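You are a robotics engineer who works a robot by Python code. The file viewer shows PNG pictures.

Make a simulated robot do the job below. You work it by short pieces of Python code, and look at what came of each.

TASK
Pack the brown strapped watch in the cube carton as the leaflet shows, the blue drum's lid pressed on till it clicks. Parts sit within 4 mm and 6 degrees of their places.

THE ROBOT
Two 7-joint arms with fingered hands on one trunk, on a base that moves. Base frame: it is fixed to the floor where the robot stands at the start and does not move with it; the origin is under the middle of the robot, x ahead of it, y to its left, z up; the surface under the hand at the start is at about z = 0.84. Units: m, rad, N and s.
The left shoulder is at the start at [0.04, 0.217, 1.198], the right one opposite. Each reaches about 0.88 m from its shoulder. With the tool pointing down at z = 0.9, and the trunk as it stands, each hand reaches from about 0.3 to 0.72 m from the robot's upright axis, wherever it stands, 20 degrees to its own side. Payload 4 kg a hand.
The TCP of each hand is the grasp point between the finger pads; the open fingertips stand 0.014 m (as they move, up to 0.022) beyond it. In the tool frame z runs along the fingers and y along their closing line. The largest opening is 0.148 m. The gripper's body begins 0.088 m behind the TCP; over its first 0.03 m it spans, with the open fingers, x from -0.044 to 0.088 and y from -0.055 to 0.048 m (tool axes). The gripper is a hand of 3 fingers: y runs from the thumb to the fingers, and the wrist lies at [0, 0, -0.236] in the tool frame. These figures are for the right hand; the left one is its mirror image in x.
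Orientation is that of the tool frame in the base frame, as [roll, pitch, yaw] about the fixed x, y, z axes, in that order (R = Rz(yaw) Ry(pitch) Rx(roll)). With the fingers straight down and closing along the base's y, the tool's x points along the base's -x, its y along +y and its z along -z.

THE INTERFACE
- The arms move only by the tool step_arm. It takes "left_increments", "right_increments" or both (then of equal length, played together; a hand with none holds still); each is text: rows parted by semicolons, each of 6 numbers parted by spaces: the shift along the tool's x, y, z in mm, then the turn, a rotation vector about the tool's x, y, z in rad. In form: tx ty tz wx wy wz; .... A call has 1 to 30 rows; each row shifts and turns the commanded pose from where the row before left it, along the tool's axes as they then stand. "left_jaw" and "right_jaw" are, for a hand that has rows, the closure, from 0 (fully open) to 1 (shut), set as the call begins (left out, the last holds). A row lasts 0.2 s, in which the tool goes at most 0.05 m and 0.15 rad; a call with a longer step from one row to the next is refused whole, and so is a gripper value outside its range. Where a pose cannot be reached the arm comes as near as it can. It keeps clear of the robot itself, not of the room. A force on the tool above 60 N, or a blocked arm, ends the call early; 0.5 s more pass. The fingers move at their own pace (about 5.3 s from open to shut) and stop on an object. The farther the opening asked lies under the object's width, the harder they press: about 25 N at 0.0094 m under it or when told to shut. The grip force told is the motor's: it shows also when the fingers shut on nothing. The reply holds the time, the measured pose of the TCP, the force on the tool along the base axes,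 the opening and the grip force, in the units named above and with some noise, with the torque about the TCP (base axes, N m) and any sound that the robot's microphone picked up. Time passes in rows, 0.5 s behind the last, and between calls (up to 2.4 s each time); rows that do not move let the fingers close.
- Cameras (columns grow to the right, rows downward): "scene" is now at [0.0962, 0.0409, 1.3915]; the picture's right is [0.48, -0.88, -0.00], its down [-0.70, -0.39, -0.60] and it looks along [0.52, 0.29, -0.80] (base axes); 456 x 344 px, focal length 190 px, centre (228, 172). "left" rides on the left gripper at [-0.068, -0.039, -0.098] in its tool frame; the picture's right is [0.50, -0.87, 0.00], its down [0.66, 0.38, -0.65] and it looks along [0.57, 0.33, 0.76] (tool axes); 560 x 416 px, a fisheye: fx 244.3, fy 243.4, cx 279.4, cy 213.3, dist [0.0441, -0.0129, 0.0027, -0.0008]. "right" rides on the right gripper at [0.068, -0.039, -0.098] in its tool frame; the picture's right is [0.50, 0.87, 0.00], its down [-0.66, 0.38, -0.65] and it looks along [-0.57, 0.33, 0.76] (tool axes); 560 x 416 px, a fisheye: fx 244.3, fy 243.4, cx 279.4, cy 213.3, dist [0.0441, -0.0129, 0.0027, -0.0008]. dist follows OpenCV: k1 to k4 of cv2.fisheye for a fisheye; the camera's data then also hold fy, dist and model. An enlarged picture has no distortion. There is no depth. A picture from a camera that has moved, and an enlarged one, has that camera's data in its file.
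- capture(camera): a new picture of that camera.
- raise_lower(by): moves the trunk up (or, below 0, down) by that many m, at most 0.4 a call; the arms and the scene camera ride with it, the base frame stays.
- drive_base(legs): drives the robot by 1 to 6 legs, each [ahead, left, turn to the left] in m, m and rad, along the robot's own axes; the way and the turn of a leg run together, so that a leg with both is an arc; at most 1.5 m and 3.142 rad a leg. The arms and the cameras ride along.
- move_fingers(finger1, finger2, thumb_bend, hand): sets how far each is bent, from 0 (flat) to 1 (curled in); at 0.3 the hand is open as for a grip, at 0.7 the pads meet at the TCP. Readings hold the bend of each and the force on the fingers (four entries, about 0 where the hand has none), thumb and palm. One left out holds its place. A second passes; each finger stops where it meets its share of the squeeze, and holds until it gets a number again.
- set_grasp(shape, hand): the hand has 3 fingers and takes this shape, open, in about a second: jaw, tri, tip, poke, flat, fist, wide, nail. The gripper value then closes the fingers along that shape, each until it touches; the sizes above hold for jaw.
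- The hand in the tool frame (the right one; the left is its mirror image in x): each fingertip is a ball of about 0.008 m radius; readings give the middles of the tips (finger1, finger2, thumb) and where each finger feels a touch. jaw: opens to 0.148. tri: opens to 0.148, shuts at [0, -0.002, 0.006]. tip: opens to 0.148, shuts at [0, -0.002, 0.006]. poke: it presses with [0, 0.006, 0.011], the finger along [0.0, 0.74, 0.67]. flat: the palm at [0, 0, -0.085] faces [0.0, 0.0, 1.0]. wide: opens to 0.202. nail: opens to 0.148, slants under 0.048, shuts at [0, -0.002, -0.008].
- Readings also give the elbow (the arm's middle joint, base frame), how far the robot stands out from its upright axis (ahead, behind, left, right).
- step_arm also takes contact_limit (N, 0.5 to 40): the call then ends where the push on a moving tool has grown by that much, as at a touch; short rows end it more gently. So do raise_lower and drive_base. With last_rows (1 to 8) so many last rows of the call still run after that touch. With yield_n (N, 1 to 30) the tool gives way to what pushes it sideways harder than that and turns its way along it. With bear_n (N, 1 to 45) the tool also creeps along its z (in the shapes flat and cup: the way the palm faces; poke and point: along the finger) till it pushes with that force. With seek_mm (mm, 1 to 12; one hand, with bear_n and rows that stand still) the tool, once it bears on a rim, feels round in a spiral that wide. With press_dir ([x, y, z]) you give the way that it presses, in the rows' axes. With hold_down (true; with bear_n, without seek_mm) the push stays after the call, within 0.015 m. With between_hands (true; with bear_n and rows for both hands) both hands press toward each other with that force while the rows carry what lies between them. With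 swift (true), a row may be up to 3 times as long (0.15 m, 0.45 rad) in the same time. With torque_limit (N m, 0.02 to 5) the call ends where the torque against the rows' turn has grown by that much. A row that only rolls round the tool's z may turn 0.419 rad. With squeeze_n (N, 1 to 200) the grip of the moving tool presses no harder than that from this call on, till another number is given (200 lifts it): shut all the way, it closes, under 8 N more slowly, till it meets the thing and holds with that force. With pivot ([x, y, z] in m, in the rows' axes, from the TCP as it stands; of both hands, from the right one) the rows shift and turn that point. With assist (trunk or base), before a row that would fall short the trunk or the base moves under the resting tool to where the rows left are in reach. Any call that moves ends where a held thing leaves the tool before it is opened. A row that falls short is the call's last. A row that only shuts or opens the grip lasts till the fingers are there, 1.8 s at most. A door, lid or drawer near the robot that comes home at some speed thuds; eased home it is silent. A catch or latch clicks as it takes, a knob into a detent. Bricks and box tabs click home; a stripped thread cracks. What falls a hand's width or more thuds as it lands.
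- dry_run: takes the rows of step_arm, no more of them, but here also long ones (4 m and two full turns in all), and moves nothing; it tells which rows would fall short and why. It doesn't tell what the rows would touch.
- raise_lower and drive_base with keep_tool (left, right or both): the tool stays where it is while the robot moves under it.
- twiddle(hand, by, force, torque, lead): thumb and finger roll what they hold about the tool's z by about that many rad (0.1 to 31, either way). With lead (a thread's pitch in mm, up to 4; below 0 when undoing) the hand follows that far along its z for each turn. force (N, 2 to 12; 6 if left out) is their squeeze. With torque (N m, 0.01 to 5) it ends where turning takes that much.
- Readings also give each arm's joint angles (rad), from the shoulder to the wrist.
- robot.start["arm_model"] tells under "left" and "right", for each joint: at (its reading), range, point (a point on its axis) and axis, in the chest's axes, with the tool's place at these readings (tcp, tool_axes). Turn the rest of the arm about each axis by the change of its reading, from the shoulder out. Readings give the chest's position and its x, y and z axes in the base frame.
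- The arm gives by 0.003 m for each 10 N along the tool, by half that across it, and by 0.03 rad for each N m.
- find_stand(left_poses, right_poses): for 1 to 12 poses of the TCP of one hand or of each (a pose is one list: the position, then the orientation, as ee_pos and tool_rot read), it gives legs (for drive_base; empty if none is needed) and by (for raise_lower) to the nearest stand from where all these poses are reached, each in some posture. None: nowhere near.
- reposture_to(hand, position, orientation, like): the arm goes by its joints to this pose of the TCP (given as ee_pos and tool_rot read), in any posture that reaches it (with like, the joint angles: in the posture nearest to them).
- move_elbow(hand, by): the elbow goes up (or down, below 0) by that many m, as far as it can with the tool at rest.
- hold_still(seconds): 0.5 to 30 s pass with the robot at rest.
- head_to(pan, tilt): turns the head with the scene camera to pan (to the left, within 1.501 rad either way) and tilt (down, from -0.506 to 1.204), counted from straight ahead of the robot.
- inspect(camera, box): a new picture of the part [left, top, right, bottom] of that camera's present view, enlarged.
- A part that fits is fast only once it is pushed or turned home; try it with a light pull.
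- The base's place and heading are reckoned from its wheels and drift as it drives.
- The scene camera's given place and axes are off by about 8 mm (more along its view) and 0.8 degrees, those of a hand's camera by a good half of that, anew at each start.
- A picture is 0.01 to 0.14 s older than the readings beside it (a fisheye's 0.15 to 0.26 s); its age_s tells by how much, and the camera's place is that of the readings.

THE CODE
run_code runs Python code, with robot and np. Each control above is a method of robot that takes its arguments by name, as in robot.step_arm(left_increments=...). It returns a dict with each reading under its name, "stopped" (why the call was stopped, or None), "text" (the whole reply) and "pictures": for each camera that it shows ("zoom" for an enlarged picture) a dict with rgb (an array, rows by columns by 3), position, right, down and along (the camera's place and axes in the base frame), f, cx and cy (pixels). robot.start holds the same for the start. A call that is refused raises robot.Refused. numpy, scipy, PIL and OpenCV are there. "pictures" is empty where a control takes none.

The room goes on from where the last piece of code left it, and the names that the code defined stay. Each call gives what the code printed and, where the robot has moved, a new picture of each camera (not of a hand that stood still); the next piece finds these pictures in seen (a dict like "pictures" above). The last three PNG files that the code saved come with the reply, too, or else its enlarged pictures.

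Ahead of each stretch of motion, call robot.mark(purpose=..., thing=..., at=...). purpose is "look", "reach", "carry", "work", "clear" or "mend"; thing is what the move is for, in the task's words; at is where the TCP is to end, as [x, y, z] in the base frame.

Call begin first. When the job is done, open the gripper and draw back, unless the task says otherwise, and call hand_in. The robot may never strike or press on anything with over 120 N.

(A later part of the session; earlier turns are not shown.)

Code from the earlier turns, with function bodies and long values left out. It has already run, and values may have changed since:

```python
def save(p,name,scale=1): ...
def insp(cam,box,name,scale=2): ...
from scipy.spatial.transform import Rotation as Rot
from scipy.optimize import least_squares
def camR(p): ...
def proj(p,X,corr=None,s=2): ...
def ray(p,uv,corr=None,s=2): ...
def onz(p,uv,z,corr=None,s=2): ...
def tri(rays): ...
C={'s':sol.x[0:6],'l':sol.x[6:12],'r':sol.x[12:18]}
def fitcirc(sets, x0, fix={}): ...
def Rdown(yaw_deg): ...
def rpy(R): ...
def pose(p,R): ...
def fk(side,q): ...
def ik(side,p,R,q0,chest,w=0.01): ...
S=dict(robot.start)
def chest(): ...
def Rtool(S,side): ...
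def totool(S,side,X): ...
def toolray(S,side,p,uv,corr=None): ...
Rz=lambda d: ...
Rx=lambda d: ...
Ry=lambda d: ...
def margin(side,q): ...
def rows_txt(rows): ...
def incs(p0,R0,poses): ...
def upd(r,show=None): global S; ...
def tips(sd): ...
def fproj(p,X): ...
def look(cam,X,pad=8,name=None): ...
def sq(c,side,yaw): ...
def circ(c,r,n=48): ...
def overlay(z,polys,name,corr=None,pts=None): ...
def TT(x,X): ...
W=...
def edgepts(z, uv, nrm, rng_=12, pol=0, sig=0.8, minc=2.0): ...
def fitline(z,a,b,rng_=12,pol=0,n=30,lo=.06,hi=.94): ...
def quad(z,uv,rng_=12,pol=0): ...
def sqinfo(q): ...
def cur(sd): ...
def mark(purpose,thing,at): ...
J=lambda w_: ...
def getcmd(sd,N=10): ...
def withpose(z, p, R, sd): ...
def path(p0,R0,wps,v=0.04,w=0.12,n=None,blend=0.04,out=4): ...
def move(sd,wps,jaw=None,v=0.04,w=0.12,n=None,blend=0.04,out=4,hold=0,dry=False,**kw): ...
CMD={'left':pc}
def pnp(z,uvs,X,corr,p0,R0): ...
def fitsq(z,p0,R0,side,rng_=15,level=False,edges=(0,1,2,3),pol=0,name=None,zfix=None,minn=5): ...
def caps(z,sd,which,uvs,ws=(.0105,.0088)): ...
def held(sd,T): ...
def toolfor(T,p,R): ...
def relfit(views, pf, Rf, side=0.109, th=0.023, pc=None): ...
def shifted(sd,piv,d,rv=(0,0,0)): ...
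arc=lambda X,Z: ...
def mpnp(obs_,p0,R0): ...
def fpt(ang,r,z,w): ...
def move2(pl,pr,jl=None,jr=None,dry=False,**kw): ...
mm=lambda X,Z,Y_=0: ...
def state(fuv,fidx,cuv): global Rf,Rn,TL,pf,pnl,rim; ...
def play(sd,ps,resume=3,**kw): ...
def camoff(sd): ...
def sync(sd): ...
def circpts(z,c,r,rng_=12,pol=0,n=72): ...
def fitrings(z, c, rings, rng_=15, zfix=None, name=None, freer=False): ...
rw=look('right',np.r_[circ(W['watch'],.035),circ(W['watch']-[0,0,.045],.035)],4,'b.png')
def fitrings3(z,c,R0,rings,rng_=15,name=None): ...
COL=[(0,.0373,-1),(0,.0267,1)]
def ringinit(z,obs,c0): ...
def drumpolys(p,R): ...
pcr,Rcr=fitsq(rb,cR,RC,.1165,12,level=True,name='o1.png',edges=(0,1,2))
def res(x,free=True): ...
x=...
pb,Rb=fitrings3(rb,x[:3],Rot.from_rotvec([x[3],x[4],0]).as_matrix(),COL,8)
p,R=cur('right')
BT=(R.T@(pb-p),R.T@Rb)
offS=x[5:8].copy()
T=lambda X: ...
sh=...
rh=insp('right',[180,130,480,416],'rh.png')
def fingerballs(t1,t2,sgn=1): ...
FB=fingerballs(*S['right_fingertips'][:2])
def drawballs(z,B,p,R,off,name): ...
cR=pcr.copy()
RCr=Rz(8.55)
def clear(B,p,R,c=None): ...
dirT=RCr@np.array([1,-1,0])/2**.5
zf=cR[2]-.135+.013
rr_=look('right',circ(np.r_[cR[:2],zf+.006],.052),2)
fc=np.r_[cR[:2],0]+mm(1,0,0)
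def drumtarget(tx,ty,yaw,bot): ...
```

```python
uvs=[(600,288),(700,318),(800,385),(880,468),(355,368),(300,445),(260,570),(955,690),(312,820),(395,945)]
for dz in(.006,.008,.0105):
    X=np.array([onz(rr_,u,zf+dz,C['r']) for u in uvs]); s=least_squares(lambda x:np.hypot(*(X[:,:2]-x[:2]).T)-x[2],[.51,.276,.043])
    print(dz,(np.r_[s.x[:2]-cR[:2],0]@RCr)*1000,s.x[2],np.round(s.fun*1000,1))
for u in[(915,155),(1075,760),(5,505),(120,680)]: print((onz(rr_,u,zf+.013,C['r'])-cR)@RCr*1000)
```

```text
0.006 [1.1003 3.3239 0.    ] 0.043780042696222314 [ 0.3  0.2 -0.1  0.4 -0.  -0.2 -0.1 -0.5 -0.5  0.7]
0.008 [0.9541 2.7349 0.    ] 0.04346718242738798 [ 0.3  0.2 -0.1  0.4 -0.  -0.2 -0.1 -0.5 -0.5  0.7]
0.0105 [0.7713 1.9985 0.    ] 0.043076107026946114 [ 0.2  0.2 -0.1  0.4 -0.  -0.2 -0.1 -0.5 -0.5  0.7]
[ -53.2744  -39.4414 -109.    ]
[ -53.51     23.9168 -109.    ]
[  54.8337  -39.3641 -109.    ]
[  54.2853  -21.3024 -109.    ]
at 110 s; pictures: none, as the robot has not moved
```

```python
fc=np.r_[cR[:2],0]+mm(.7,0,1.4)
tx,ty,yw=2,-6,2; bot=fc+[0,0,zf+.0412*np.sin(np.radians(np.hypot(tx,ty)))]
pt,Rt=drumtarget(tx,ty,yw,bot)
CMD['right']=CMD.get('right') or getcmd('right'); print(CMD['right'][0]-cur('right')[0], Rot.from_matrix(CMD['right'][1]@cur('right')[1].T).as_rotvec())
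mark('carry','blue drum base',pt)
r=move('right',[(pt+[0,0,.085]+dirT*.002,Rt),(pt+[0,0,.020],Rt)],v=.02,w=.06,hold=2,blend=.02)
sync('right'); print(S['right_fingertips'])
pb,Rb=held('right',BT)
rb=insp('right',[120,35,360,275],'rb.png'); rb['cam']='r'
sb=look('scene',np.r_[sq(W['carton'],.1165,8.6),circ([.5,.275,1.02],.04)],4,'sb.png')
```

```text
[ 0.0003  0.0026 -0.0023] [-0.006   0.0061  0.0014]
left_mean force : [0.17, -0.17, -0.12]
right_mean force : [-0.15, -0.11, -0.39]
right_touch : [[0.0128, 0.0096, 0.015], [-0.0151, 0.0077, 0.0149], [-0.0045, 0.0021, 0.0099]]
right joints allow a turn about the tool's z of : [2.094, -4.189]
t=112.1 right pos [0.4936, 0.2838, 0.9689] yaw 55.39 z [-0.145  0.101 -0.984] F [-0.4, 0.5, -0.4] M [-0.04, 0.05, -0.02] w 0.0112 grip 5.9 ff [2.3, 3.2, 0.0, 0.1, 6.5, 0.0]
   rows 11 meas-target [-0.0012 -0.0023  0.0028]
[[0.0152, 0.0163, 0.0146], [-0.019, 0.014, 0.0152], [-0.0001, -0.0004, 0.0019]]
at 112 s; pictures: scene, right, rb.png, sb.png
```

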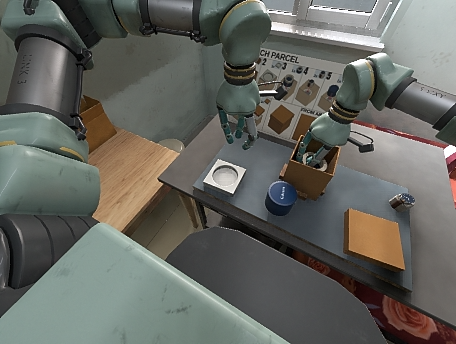

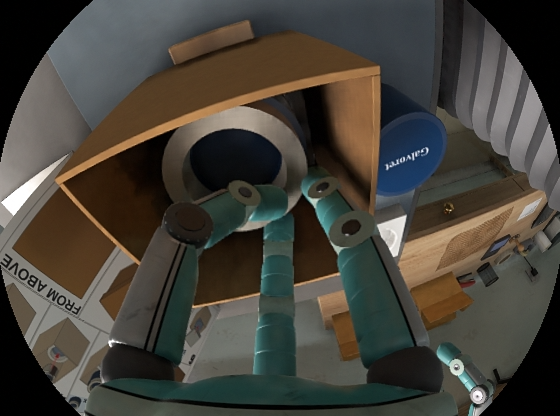

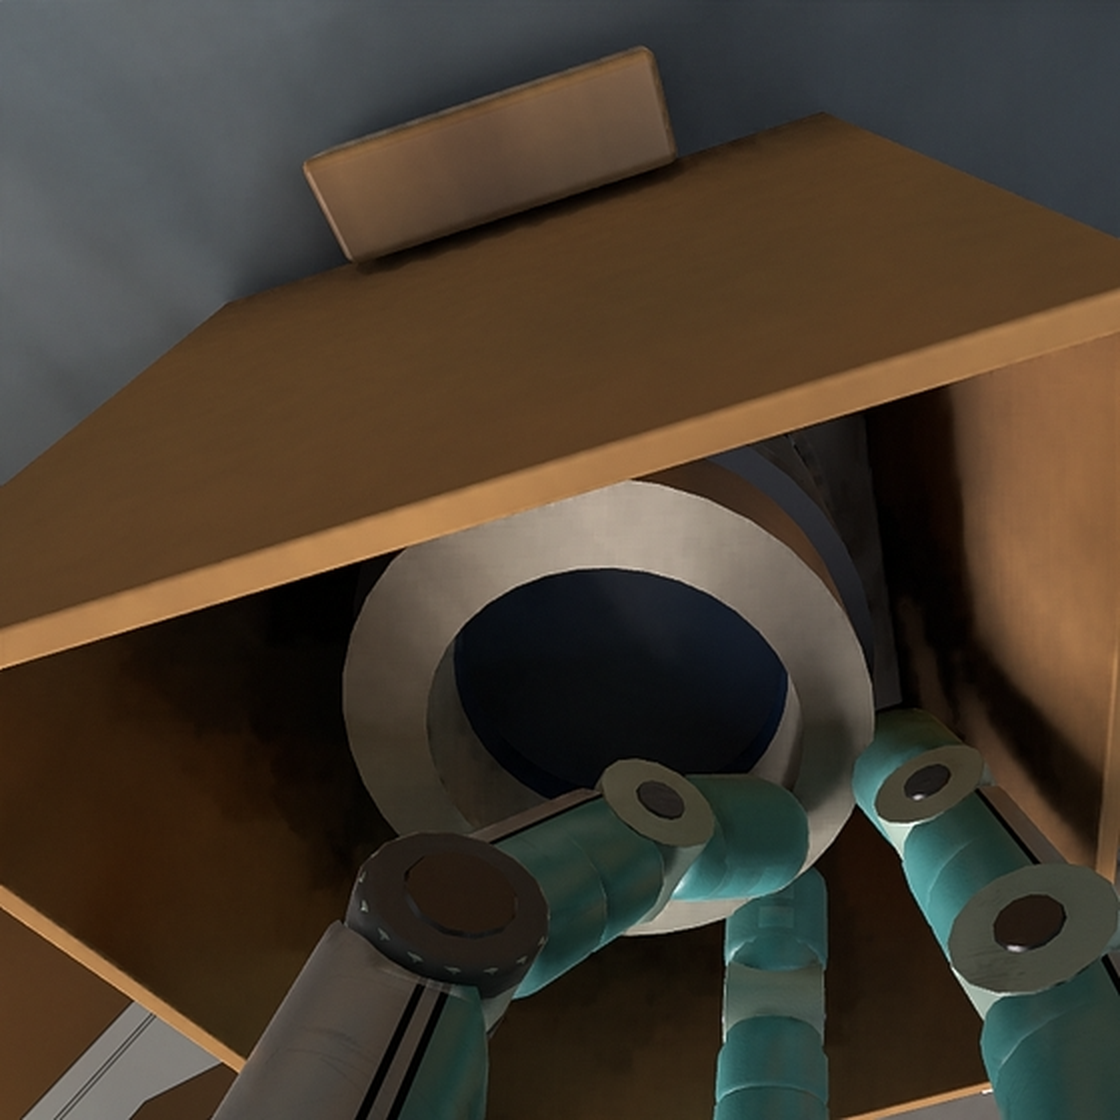

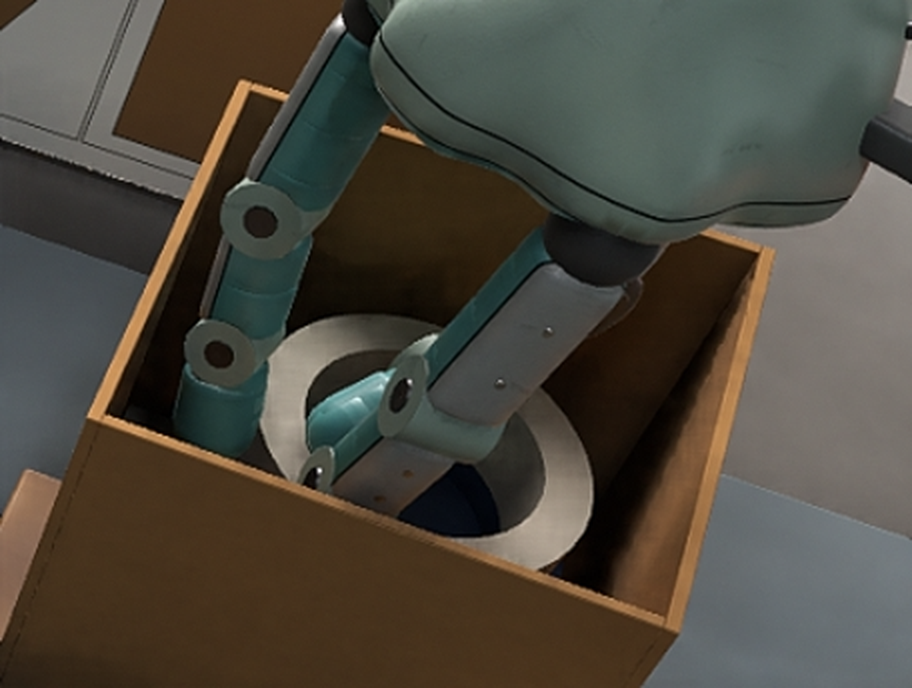

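```python
rw_=insp('right',[50,50,390,310],'rw_.png'); rw_['cam']='r'
pc2,Rc2=fitsq(rw_,cR,RCr,.1165,8,level=True,name='o1.png')
pb2,Rb2=fitrings3(rb,pb,Rb,COL,6)
print('held',pb,Rb[:,2]); 
for c_ in(pc2,cR): print('bottom rel carton',(pb2-Rb2[:,2]*.061-c_)@RCr*1000,(pb-Rb[:,2]*.061-c_)@RCr*1000)
print(cur('right')[0]-CMD['right'][0])
```

```text
sq [0.5101 0.277  0.9925] rpy [0.   0.   8.63] rms 1.63 [(0, 32), (1, 40), (2, 29), (3, 29)]
rings3 [0.513  0.2694 0.9601] axis [ 0.0444 -0.1057  0.9934] tilt 6.6 inl 86 / 97
held [0.5131 0.2694 0.9602] [ 0.0433 -0.1014  0.9939]
bottom rel carton [  0.0487  -1.1949 -92.9366] [  0.1873  -1.4727 -92.8822]
bottom rel carton [ -0.0637  -0.3681 -94.3186] [  0.0749  -0.646  -94.2641]
[-0.0008 -0.0024  0.0031]
at 112 s; pictures: rw_.png, o1.png
```

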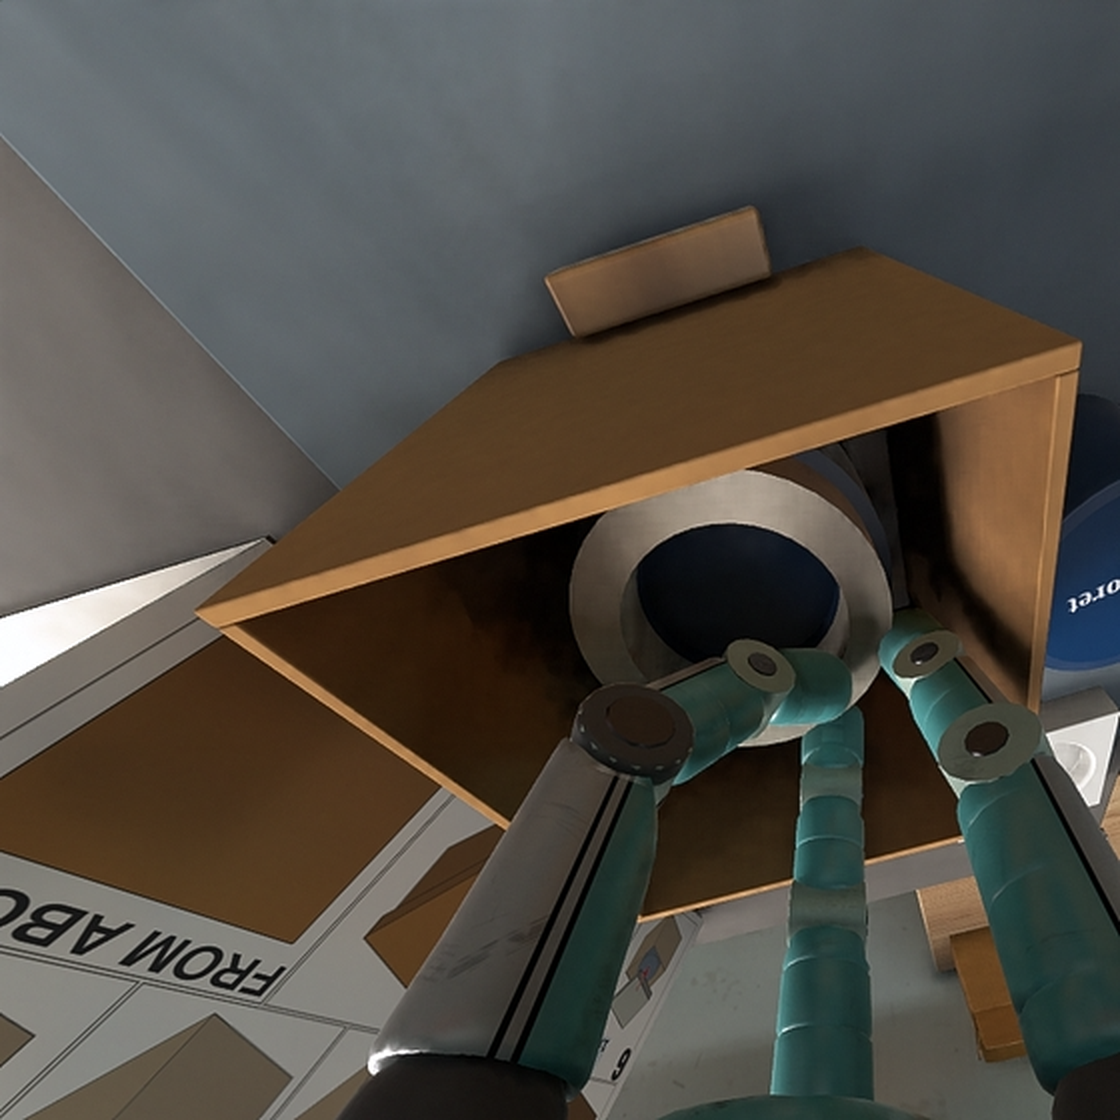

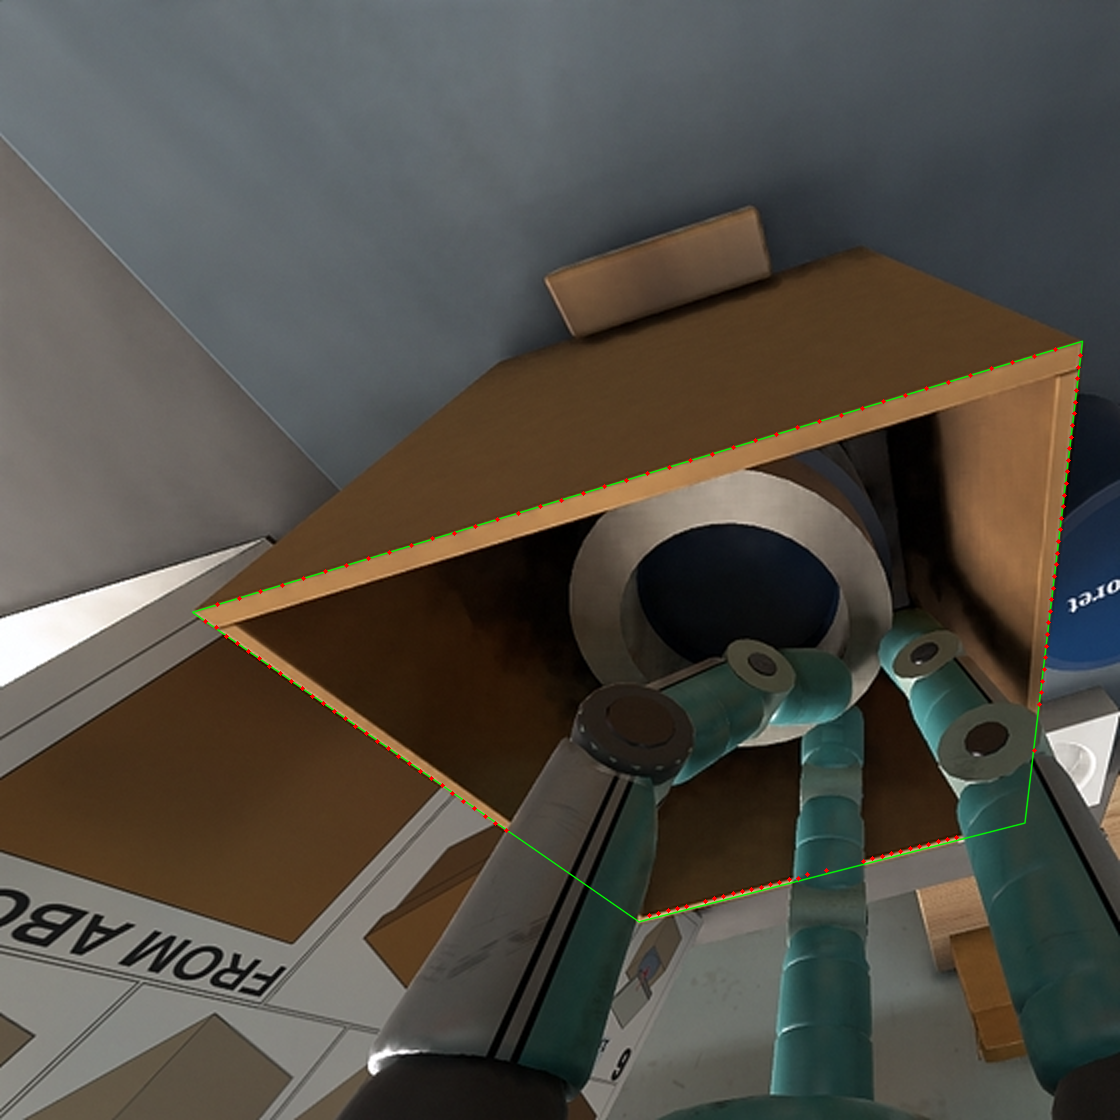

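```python
p0,R0=CMD['right']
mark('carry','blue drum base',p0+mm(.6,-24.5,2.2))
r=move('right',[(p0+mm(.6,-8,2.2),R0),(p0+mm(.6,-24.5,2.2),R0)],v=.003,w=.06,hold=2,blend=.003,contact_limit=2.5)
print(r['stopped']); sync('right'); print(S['right_fingertips'])
pb,Rb=held('right',BT)
rb=insp('right',[120,35,360,275],'rb.png'); rb['cam']='r'
pb2,Rb2=fitrings3(rb,pb,Rb,COL,10,'o1.png'); print((pb2-Rb2[:,2]*.061-pc2)@RCr*1000)
sb=look('scene',np.r_[sq(W['carton'],.1165,8.6),circ([.5,.275,1.02],.04)],4,'sb.png')
```

```text
left_mean force : [0.14, -0.1, 0.22]
right_mean force : [-0.05, 0.35, -0.07]
right_touch : [[0.0128, 0.0108, 0.0126], [-0.0146, 0.0074, 0.0152], [-0.0035, 0.0035, 0.01]]
right joints allow a turn about the tool's z of : [2.094, -4.189]
t=115.1 right pos [0.4948, 0.2876, 0.9443] yaw 55.39 z [-0.145  0.101 -0.984] F [0.3, -0.1, -0.5] M [-0.02, 0.02, 0.0] w 0.0113 grip 6.6 ff [2.4, 3.4, 0.0, 0.0, 6.8, 0.0]
   rows 14 meas-target [-0.0003 -0.0008  0.0027]
None
[[0.0152, 0.0163, 0.0146], [-0.019, 0.014, 0.0152], [-0.0001, -0.0004, 0.0019]]
rings3 [0.5141 0.2718 0.9355] axis [ 0.0135 -0.0673  0.9976] tilt 3.9 inl 68 / 72
[   2.9827   -1.6099 -117.8648]
at 115 s; pictures: scene, right, rb.png, o1.png, sb.png
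```

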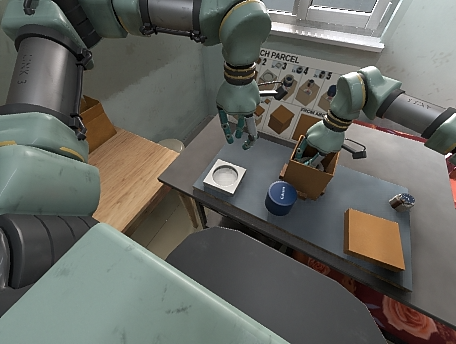

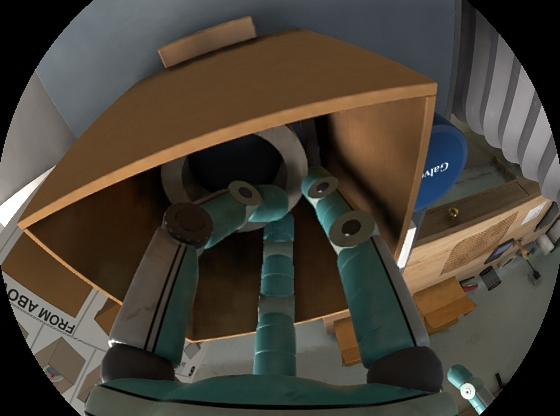

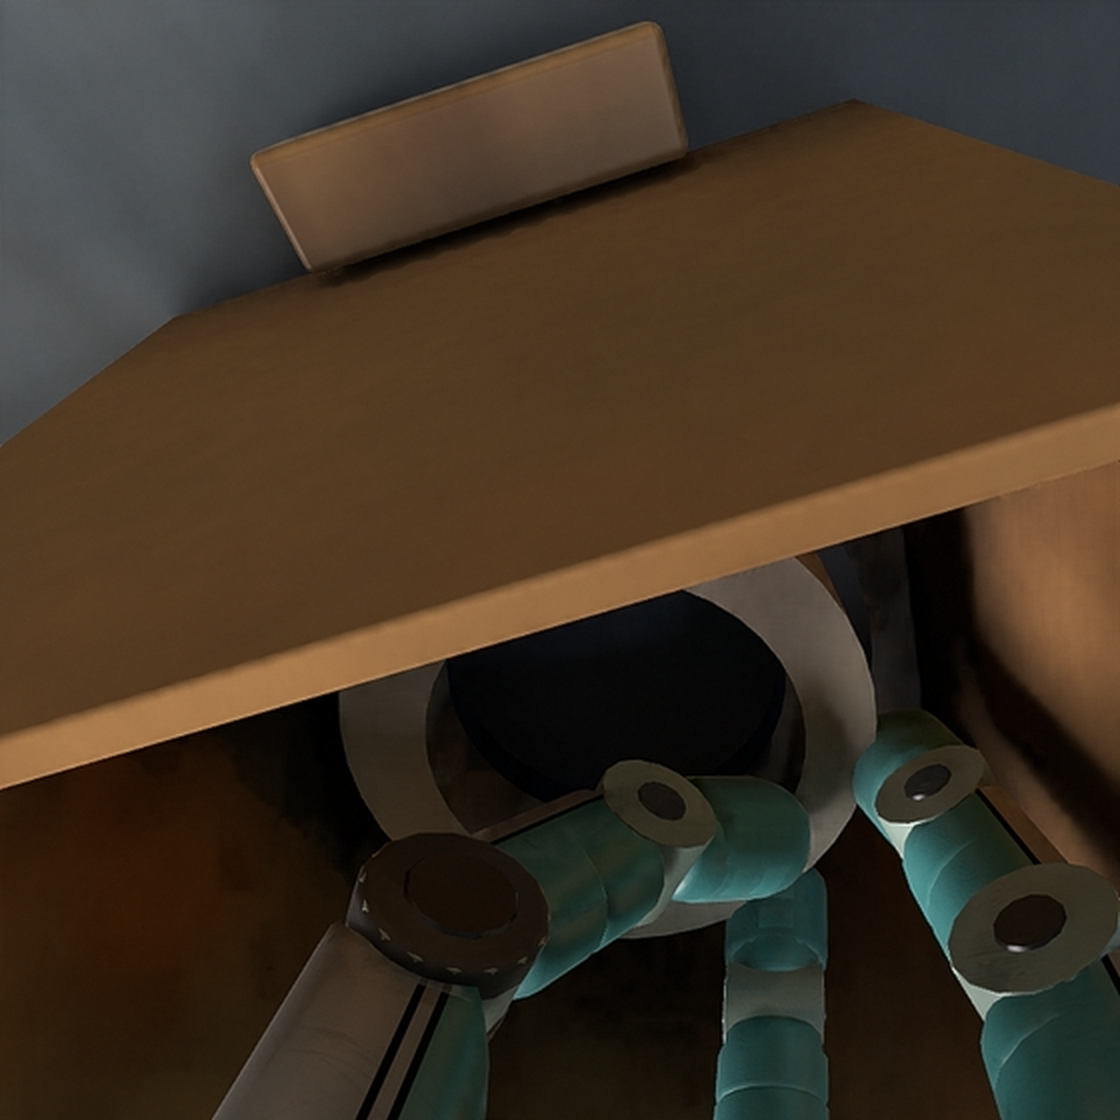

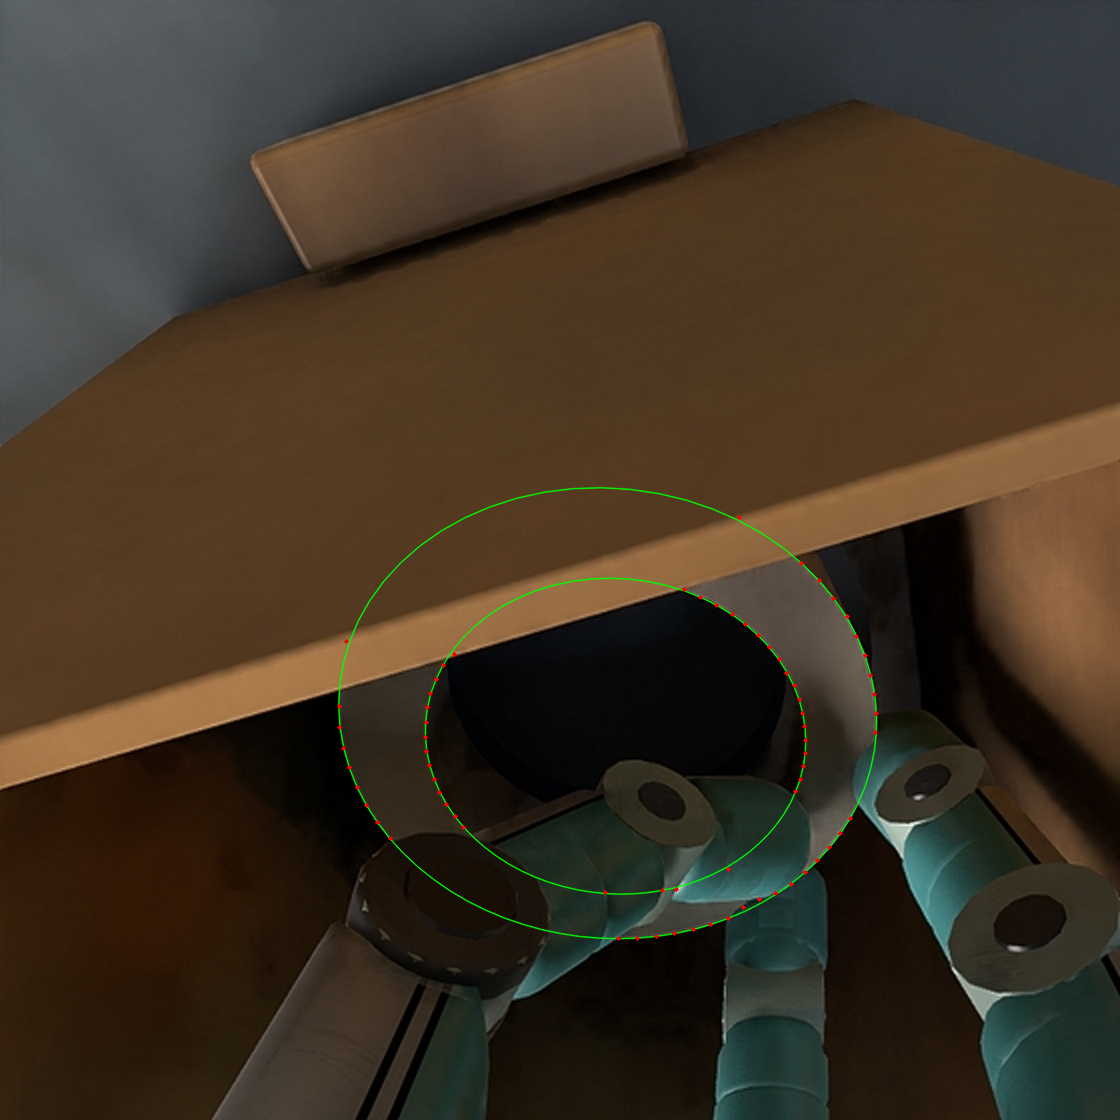

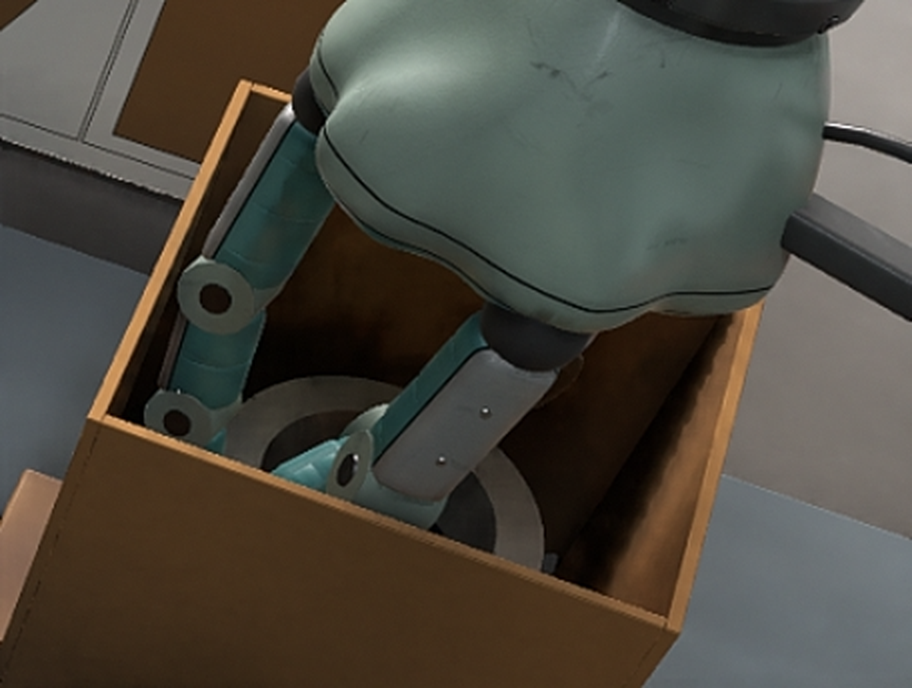

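```python
p0,R0=CMD['right']
r=move('right',[(p0+mm(-1.5,-2,2.7),R0)],v=.002,out=1)
mark('clear','blue drum base',CMD['right'][0])
r=upd(robot.move_fingers(thumb_bend=0.62,hand='right'),'right')
print(r['stopped']); sync('right'); print(S['right_fingertips'])
pb,Rb=held('right',BT)
rb=insp('right',[120,35,360,275],'rb.png'); rb['cam']='r'
pb2,Rb2=fitrings3(rb,pb,Rb,COL,16,'o1.png'); print((pb2-Rb2[:,2]*.061-pc2)@RCr*1000)
sb=look('scene',np.r_[sq(W['carton'],.1165,8.6),circ([.5,.275,1.02],.04)],4,'sb.png')
```

```text
right_touch : [[0.0126, 0.0114, 0.0123], [-0.0162, 0.0078, 0.014], [-0.0041, 0.003, 0.0101]]
right joints allow a turn about the tool's z of : [2.094, -4.189]
t=116.2 right pos [0.493, 0.2899, 0.9407] yaw 55.39 z [-0.145  0.101 -0.984] F [-0.2, -0.9, 0.4] M [-0.05, 0.01, 0.02] w 0.011 grip 6.9 ff [2.6, 3.5, 0.1, 0.1, 6.7, 0.0]
   rows 4 meas-target [-0.0002 -0.0009  0.0011]
left_mean force : [-0.19, 0.04, 0.13]
right_mean force : [-1.14, 0.72, 0.42]
right_touch : [[0.0115, 0.007, 0.0144], [-0.0138, 0.0042, 0.0135], None]
t=117.1 right pos [0.4931, 0.2888, 0.942] yaw 55.45 z [-0.146  0.102 -0.984] F [-1.3, 1.1, -0.8] M [0.05, 0.0, -0.03] w 0.0298 grip 1.3 ff [1.0, 1.8, 0.0, 0.1, 0.0, 0.0]
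None
[[0.0146, 0.0136, 0.0159], [-0.0167, 0.0108, 0.0144], [0.0005, -0.0286, 0.0084]]
rings3 [0.5136 0.2741 0.9335] axis [ 0.0143 -0.0314  0.9994] tilt 2.0 inl 89 / 95
[   2.4938   -1.415  -119.9226]
at 117 s; pictures: scene, right, rb.png, o1.png, sb.png
```

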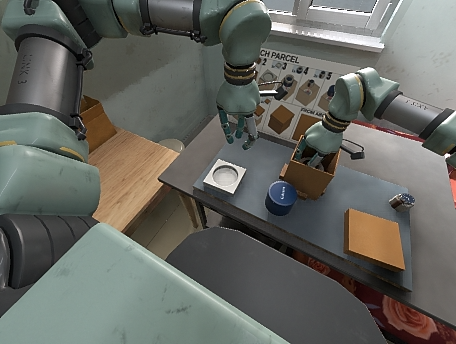

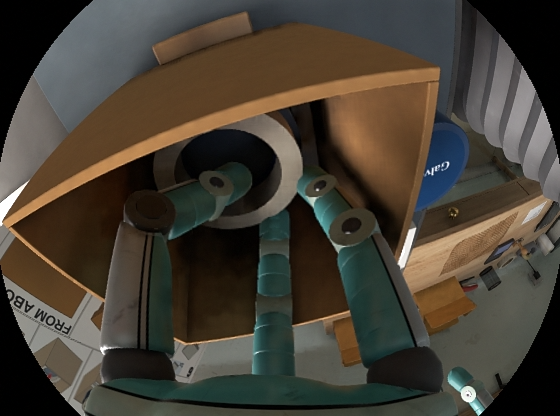

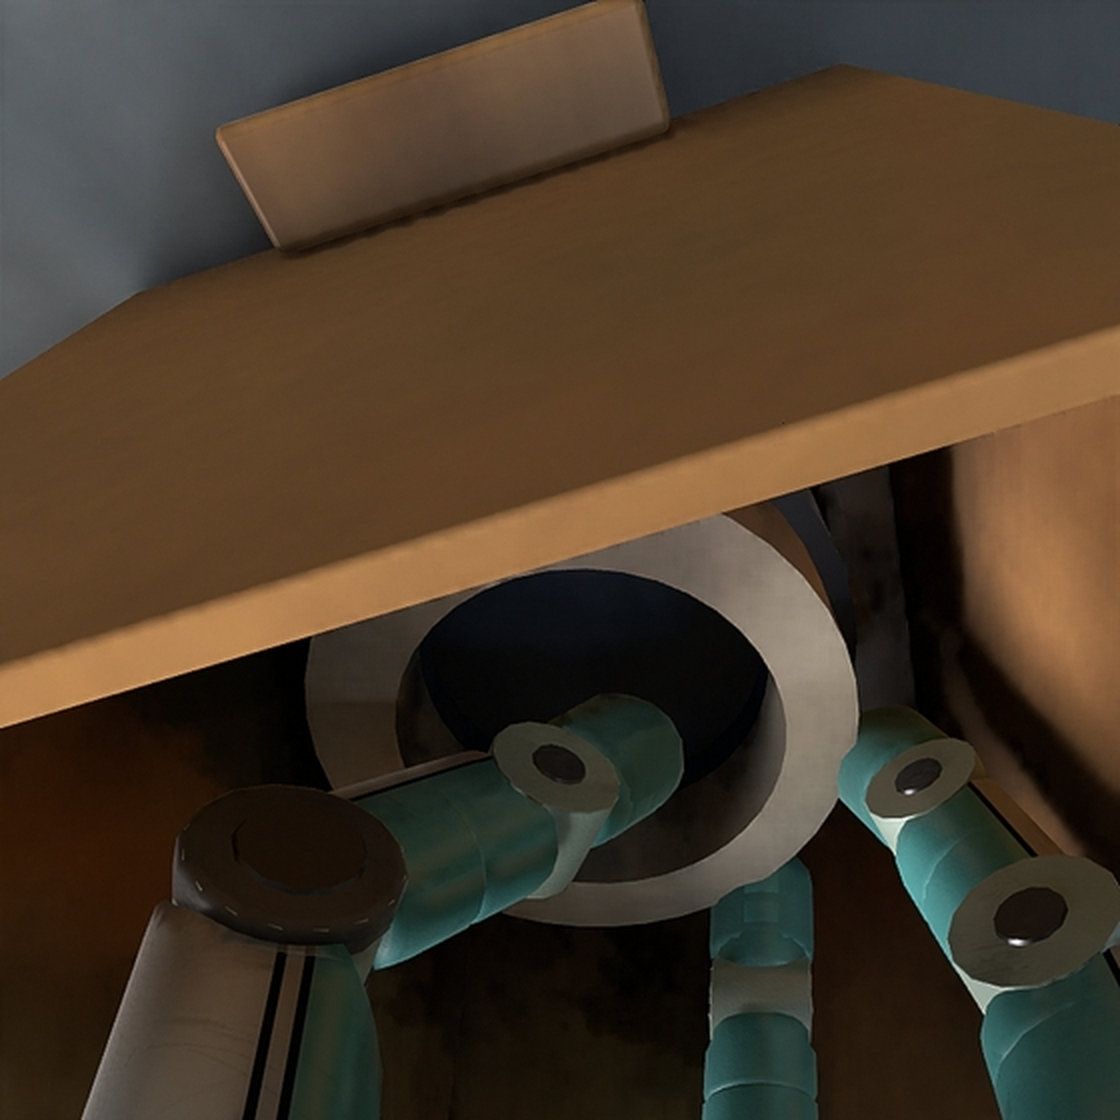

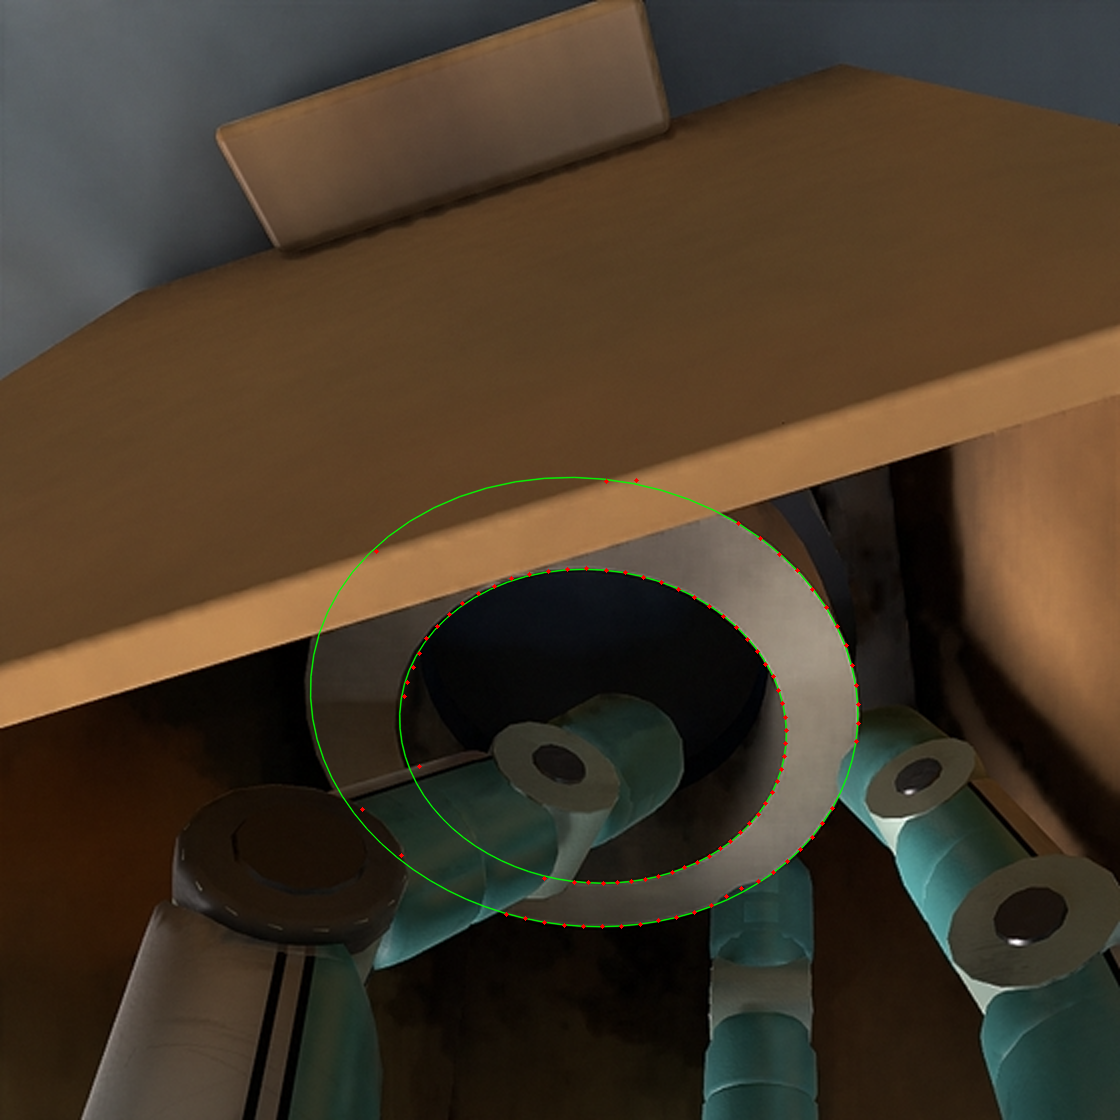

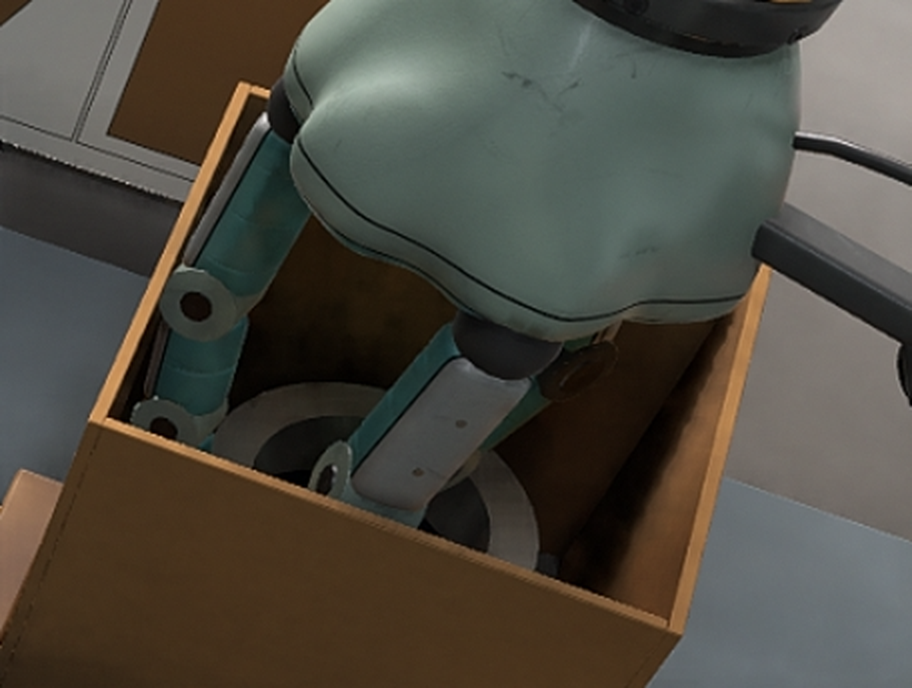

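```python
save(rw,'a.png',2); print({k:v for k,v in rw.items() if k!='rgb'})
sw=look('scene',np.r_[circ([.595,.002,.903],.03),circ([.595,.002,.856],.03)],3,'sw.png')
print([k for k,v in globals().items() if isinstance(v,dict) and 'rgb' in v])
import glob,os; print(sorted(glob.glob('*.png'),key=os.path.getmtime)); print(os.getcwd())
```

```text
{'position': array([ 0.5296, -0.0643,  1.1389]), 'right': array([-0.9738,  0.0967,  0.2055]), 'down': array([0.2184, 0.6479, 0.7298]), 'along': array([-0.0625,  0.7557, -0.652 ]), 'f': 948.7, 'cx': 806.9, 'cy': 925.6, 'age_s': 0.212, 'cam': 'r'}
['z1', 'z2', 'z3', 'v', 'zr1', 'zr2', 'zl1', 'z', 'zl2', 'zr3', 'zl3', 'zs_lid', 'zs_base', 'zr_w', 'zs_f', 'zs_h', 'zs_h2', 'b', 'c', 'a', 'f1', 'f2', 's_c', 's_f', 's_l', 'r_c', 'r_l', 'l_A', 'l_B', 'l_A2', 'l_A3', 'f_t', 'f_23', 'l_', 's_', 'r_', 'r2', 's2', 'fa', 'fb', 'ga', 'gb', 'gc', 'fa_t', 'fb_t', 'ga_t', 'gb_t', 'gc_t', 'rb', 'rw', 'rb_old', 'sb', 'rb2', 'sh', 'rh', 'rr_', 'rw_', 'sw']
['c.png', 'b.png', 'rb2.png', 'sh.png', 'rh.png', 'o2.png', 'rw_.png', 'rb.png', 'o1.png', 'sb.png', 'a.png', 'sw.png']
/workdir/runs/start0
at 117 s; pictures: a.png, sw.png
```

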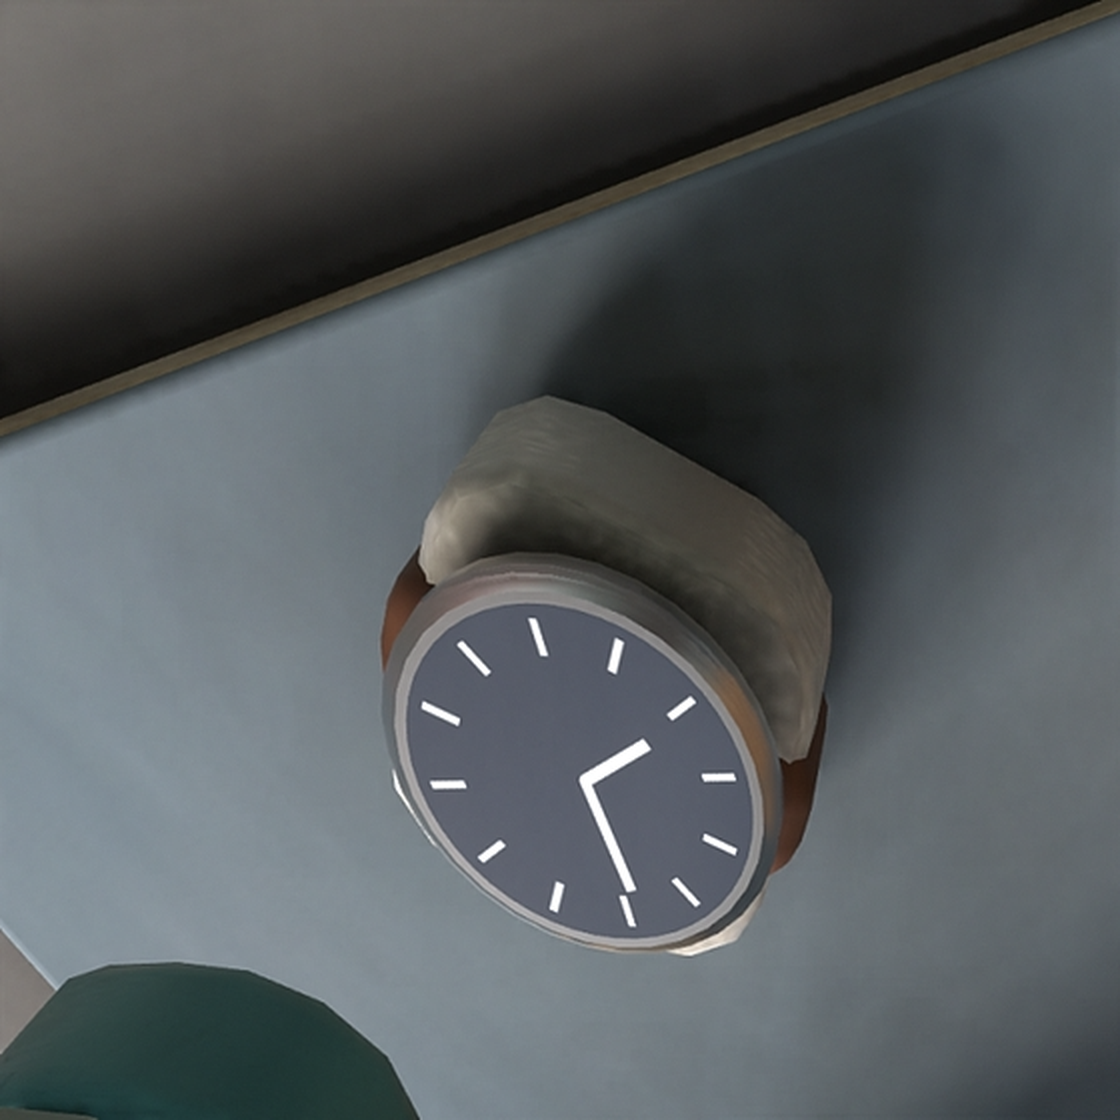

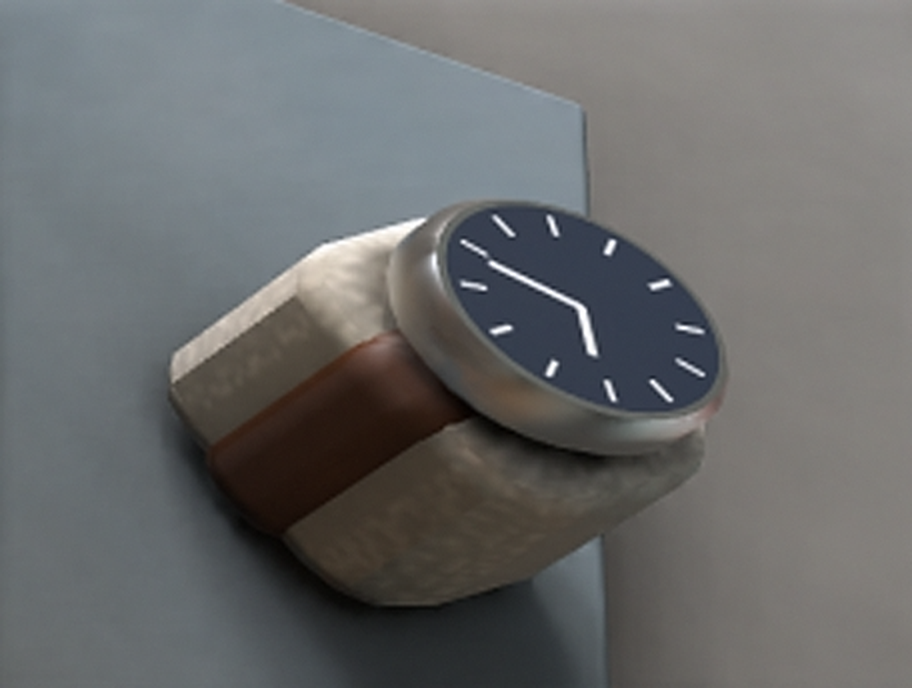

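```python
pw=tri([ray(rw,(583,781),C['r']),(ray(sw,(581,307),C['s'])[0]-offS,ray(sw,(581,307),C['s'])[1])]); print(pw)
zt=.903
for z_,c_,a_,b_ in((rw,(583,781),(720,845),(440,713)),(sw,(581,307),(502,330),(659,285))):
    c0=onz(z_,c_,zt,C[z_['cam']]); d=onz(z_,a_,zt,C[z_['cam']])-onz(z_,b_,zt,C[z_['cam']]); print(c0,np.degrees(np.arctan2(d[1],d[0])),np.linalg.norm(d))
c0=onz(rw,(583,781),zt,C['r']); d=onz(rw,(720,845),zt,C['r'])-onz(rw,(440,713),zt,C['r']); aw=np.degrees(np.arctan2(d[1],d[0])); RW=Rz(aw)
for u,zz in[((497,413),.862),((545,396),.862),((600,411),.862),((750,495),.862),((805,540),.862),((831,595),.862),((420,545),.89),((805,758),.89),((735,940),.89),((690,955),.89),((395,785),.89),((382,630),.89),((795,850),.89),((530,553),.896),((600,950),.9)]:
    print(u,np.round((onz(rw,u,zz,C['r'])-c0)@RW*1000,1))
p,R=cur('right')
def ontoolx(z,uv,x0,p,R):
    c,d=ray(z,uv,C[z['cam']]); c=R.T@(c-p); d=R.T@d; return c+d*(x0-c[0])/d[0]
print('PIP',ontoolx(rb,(297,855),.0105,p,R),ontoolx(rb,(175,850),.0095,p,R),'DIP',ontoolx(rb,(558,764),.009,p,R))
lh=insp('left',[240,120,480,360],'lh.png'); lh['cam']='l'; print(S['left_fingertips'])
```

```text
[0.5954 0.0016 0.9073]
[0.5967 0.0029 0.903 ] 141.72765783793633 0.0268152339051322
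[0.5948 0.0011 0.903 ] 142.23857510910688 0.025823597162045676
(497, 413) [-17.4  17.3 -41. ]
(545, 396) [-13.5  21.4 -41. ]
(600, 411) [ -8.3  22.9 -41. ]
(750, 495) [  7.4  22.9 -41. ]
(805, 540) [ 13.8  21.6 -41. ]
(831, 595) [ 18.   17.5 -41. ]
(420, 545) [-18.8  10.  -13. ]
(805, 758) [ 19.3   8.3 -13. ]
(735, 940) [ 17.9 -15.1 -13. ]
(690, 955) [ 13.9 -19.2 -13. ]
(395, 785) [-17.3 -14.8 -13. ]
(382, 630) [-20.8   0.3 -13. ]
(795, 850) [ 21.1  -1.9 -13. ]
(530, 553) [-9.1 16.5 -7. ]
(600, 950) [  5.2 -18.4  -3. ]
PIP [ 0.0105 -0.0513 -0.0443] [ 0.0095 -0.0591 -0.0473] DIP [ 0.009  -0.0336 -0.0153]
[[-0.0128, 0.0112, 0.0146], [0.014, 0.0076, 0.0153], [0.0003, -0.0374, 0.0048]]
at 117 s; pictures: lh.png
```

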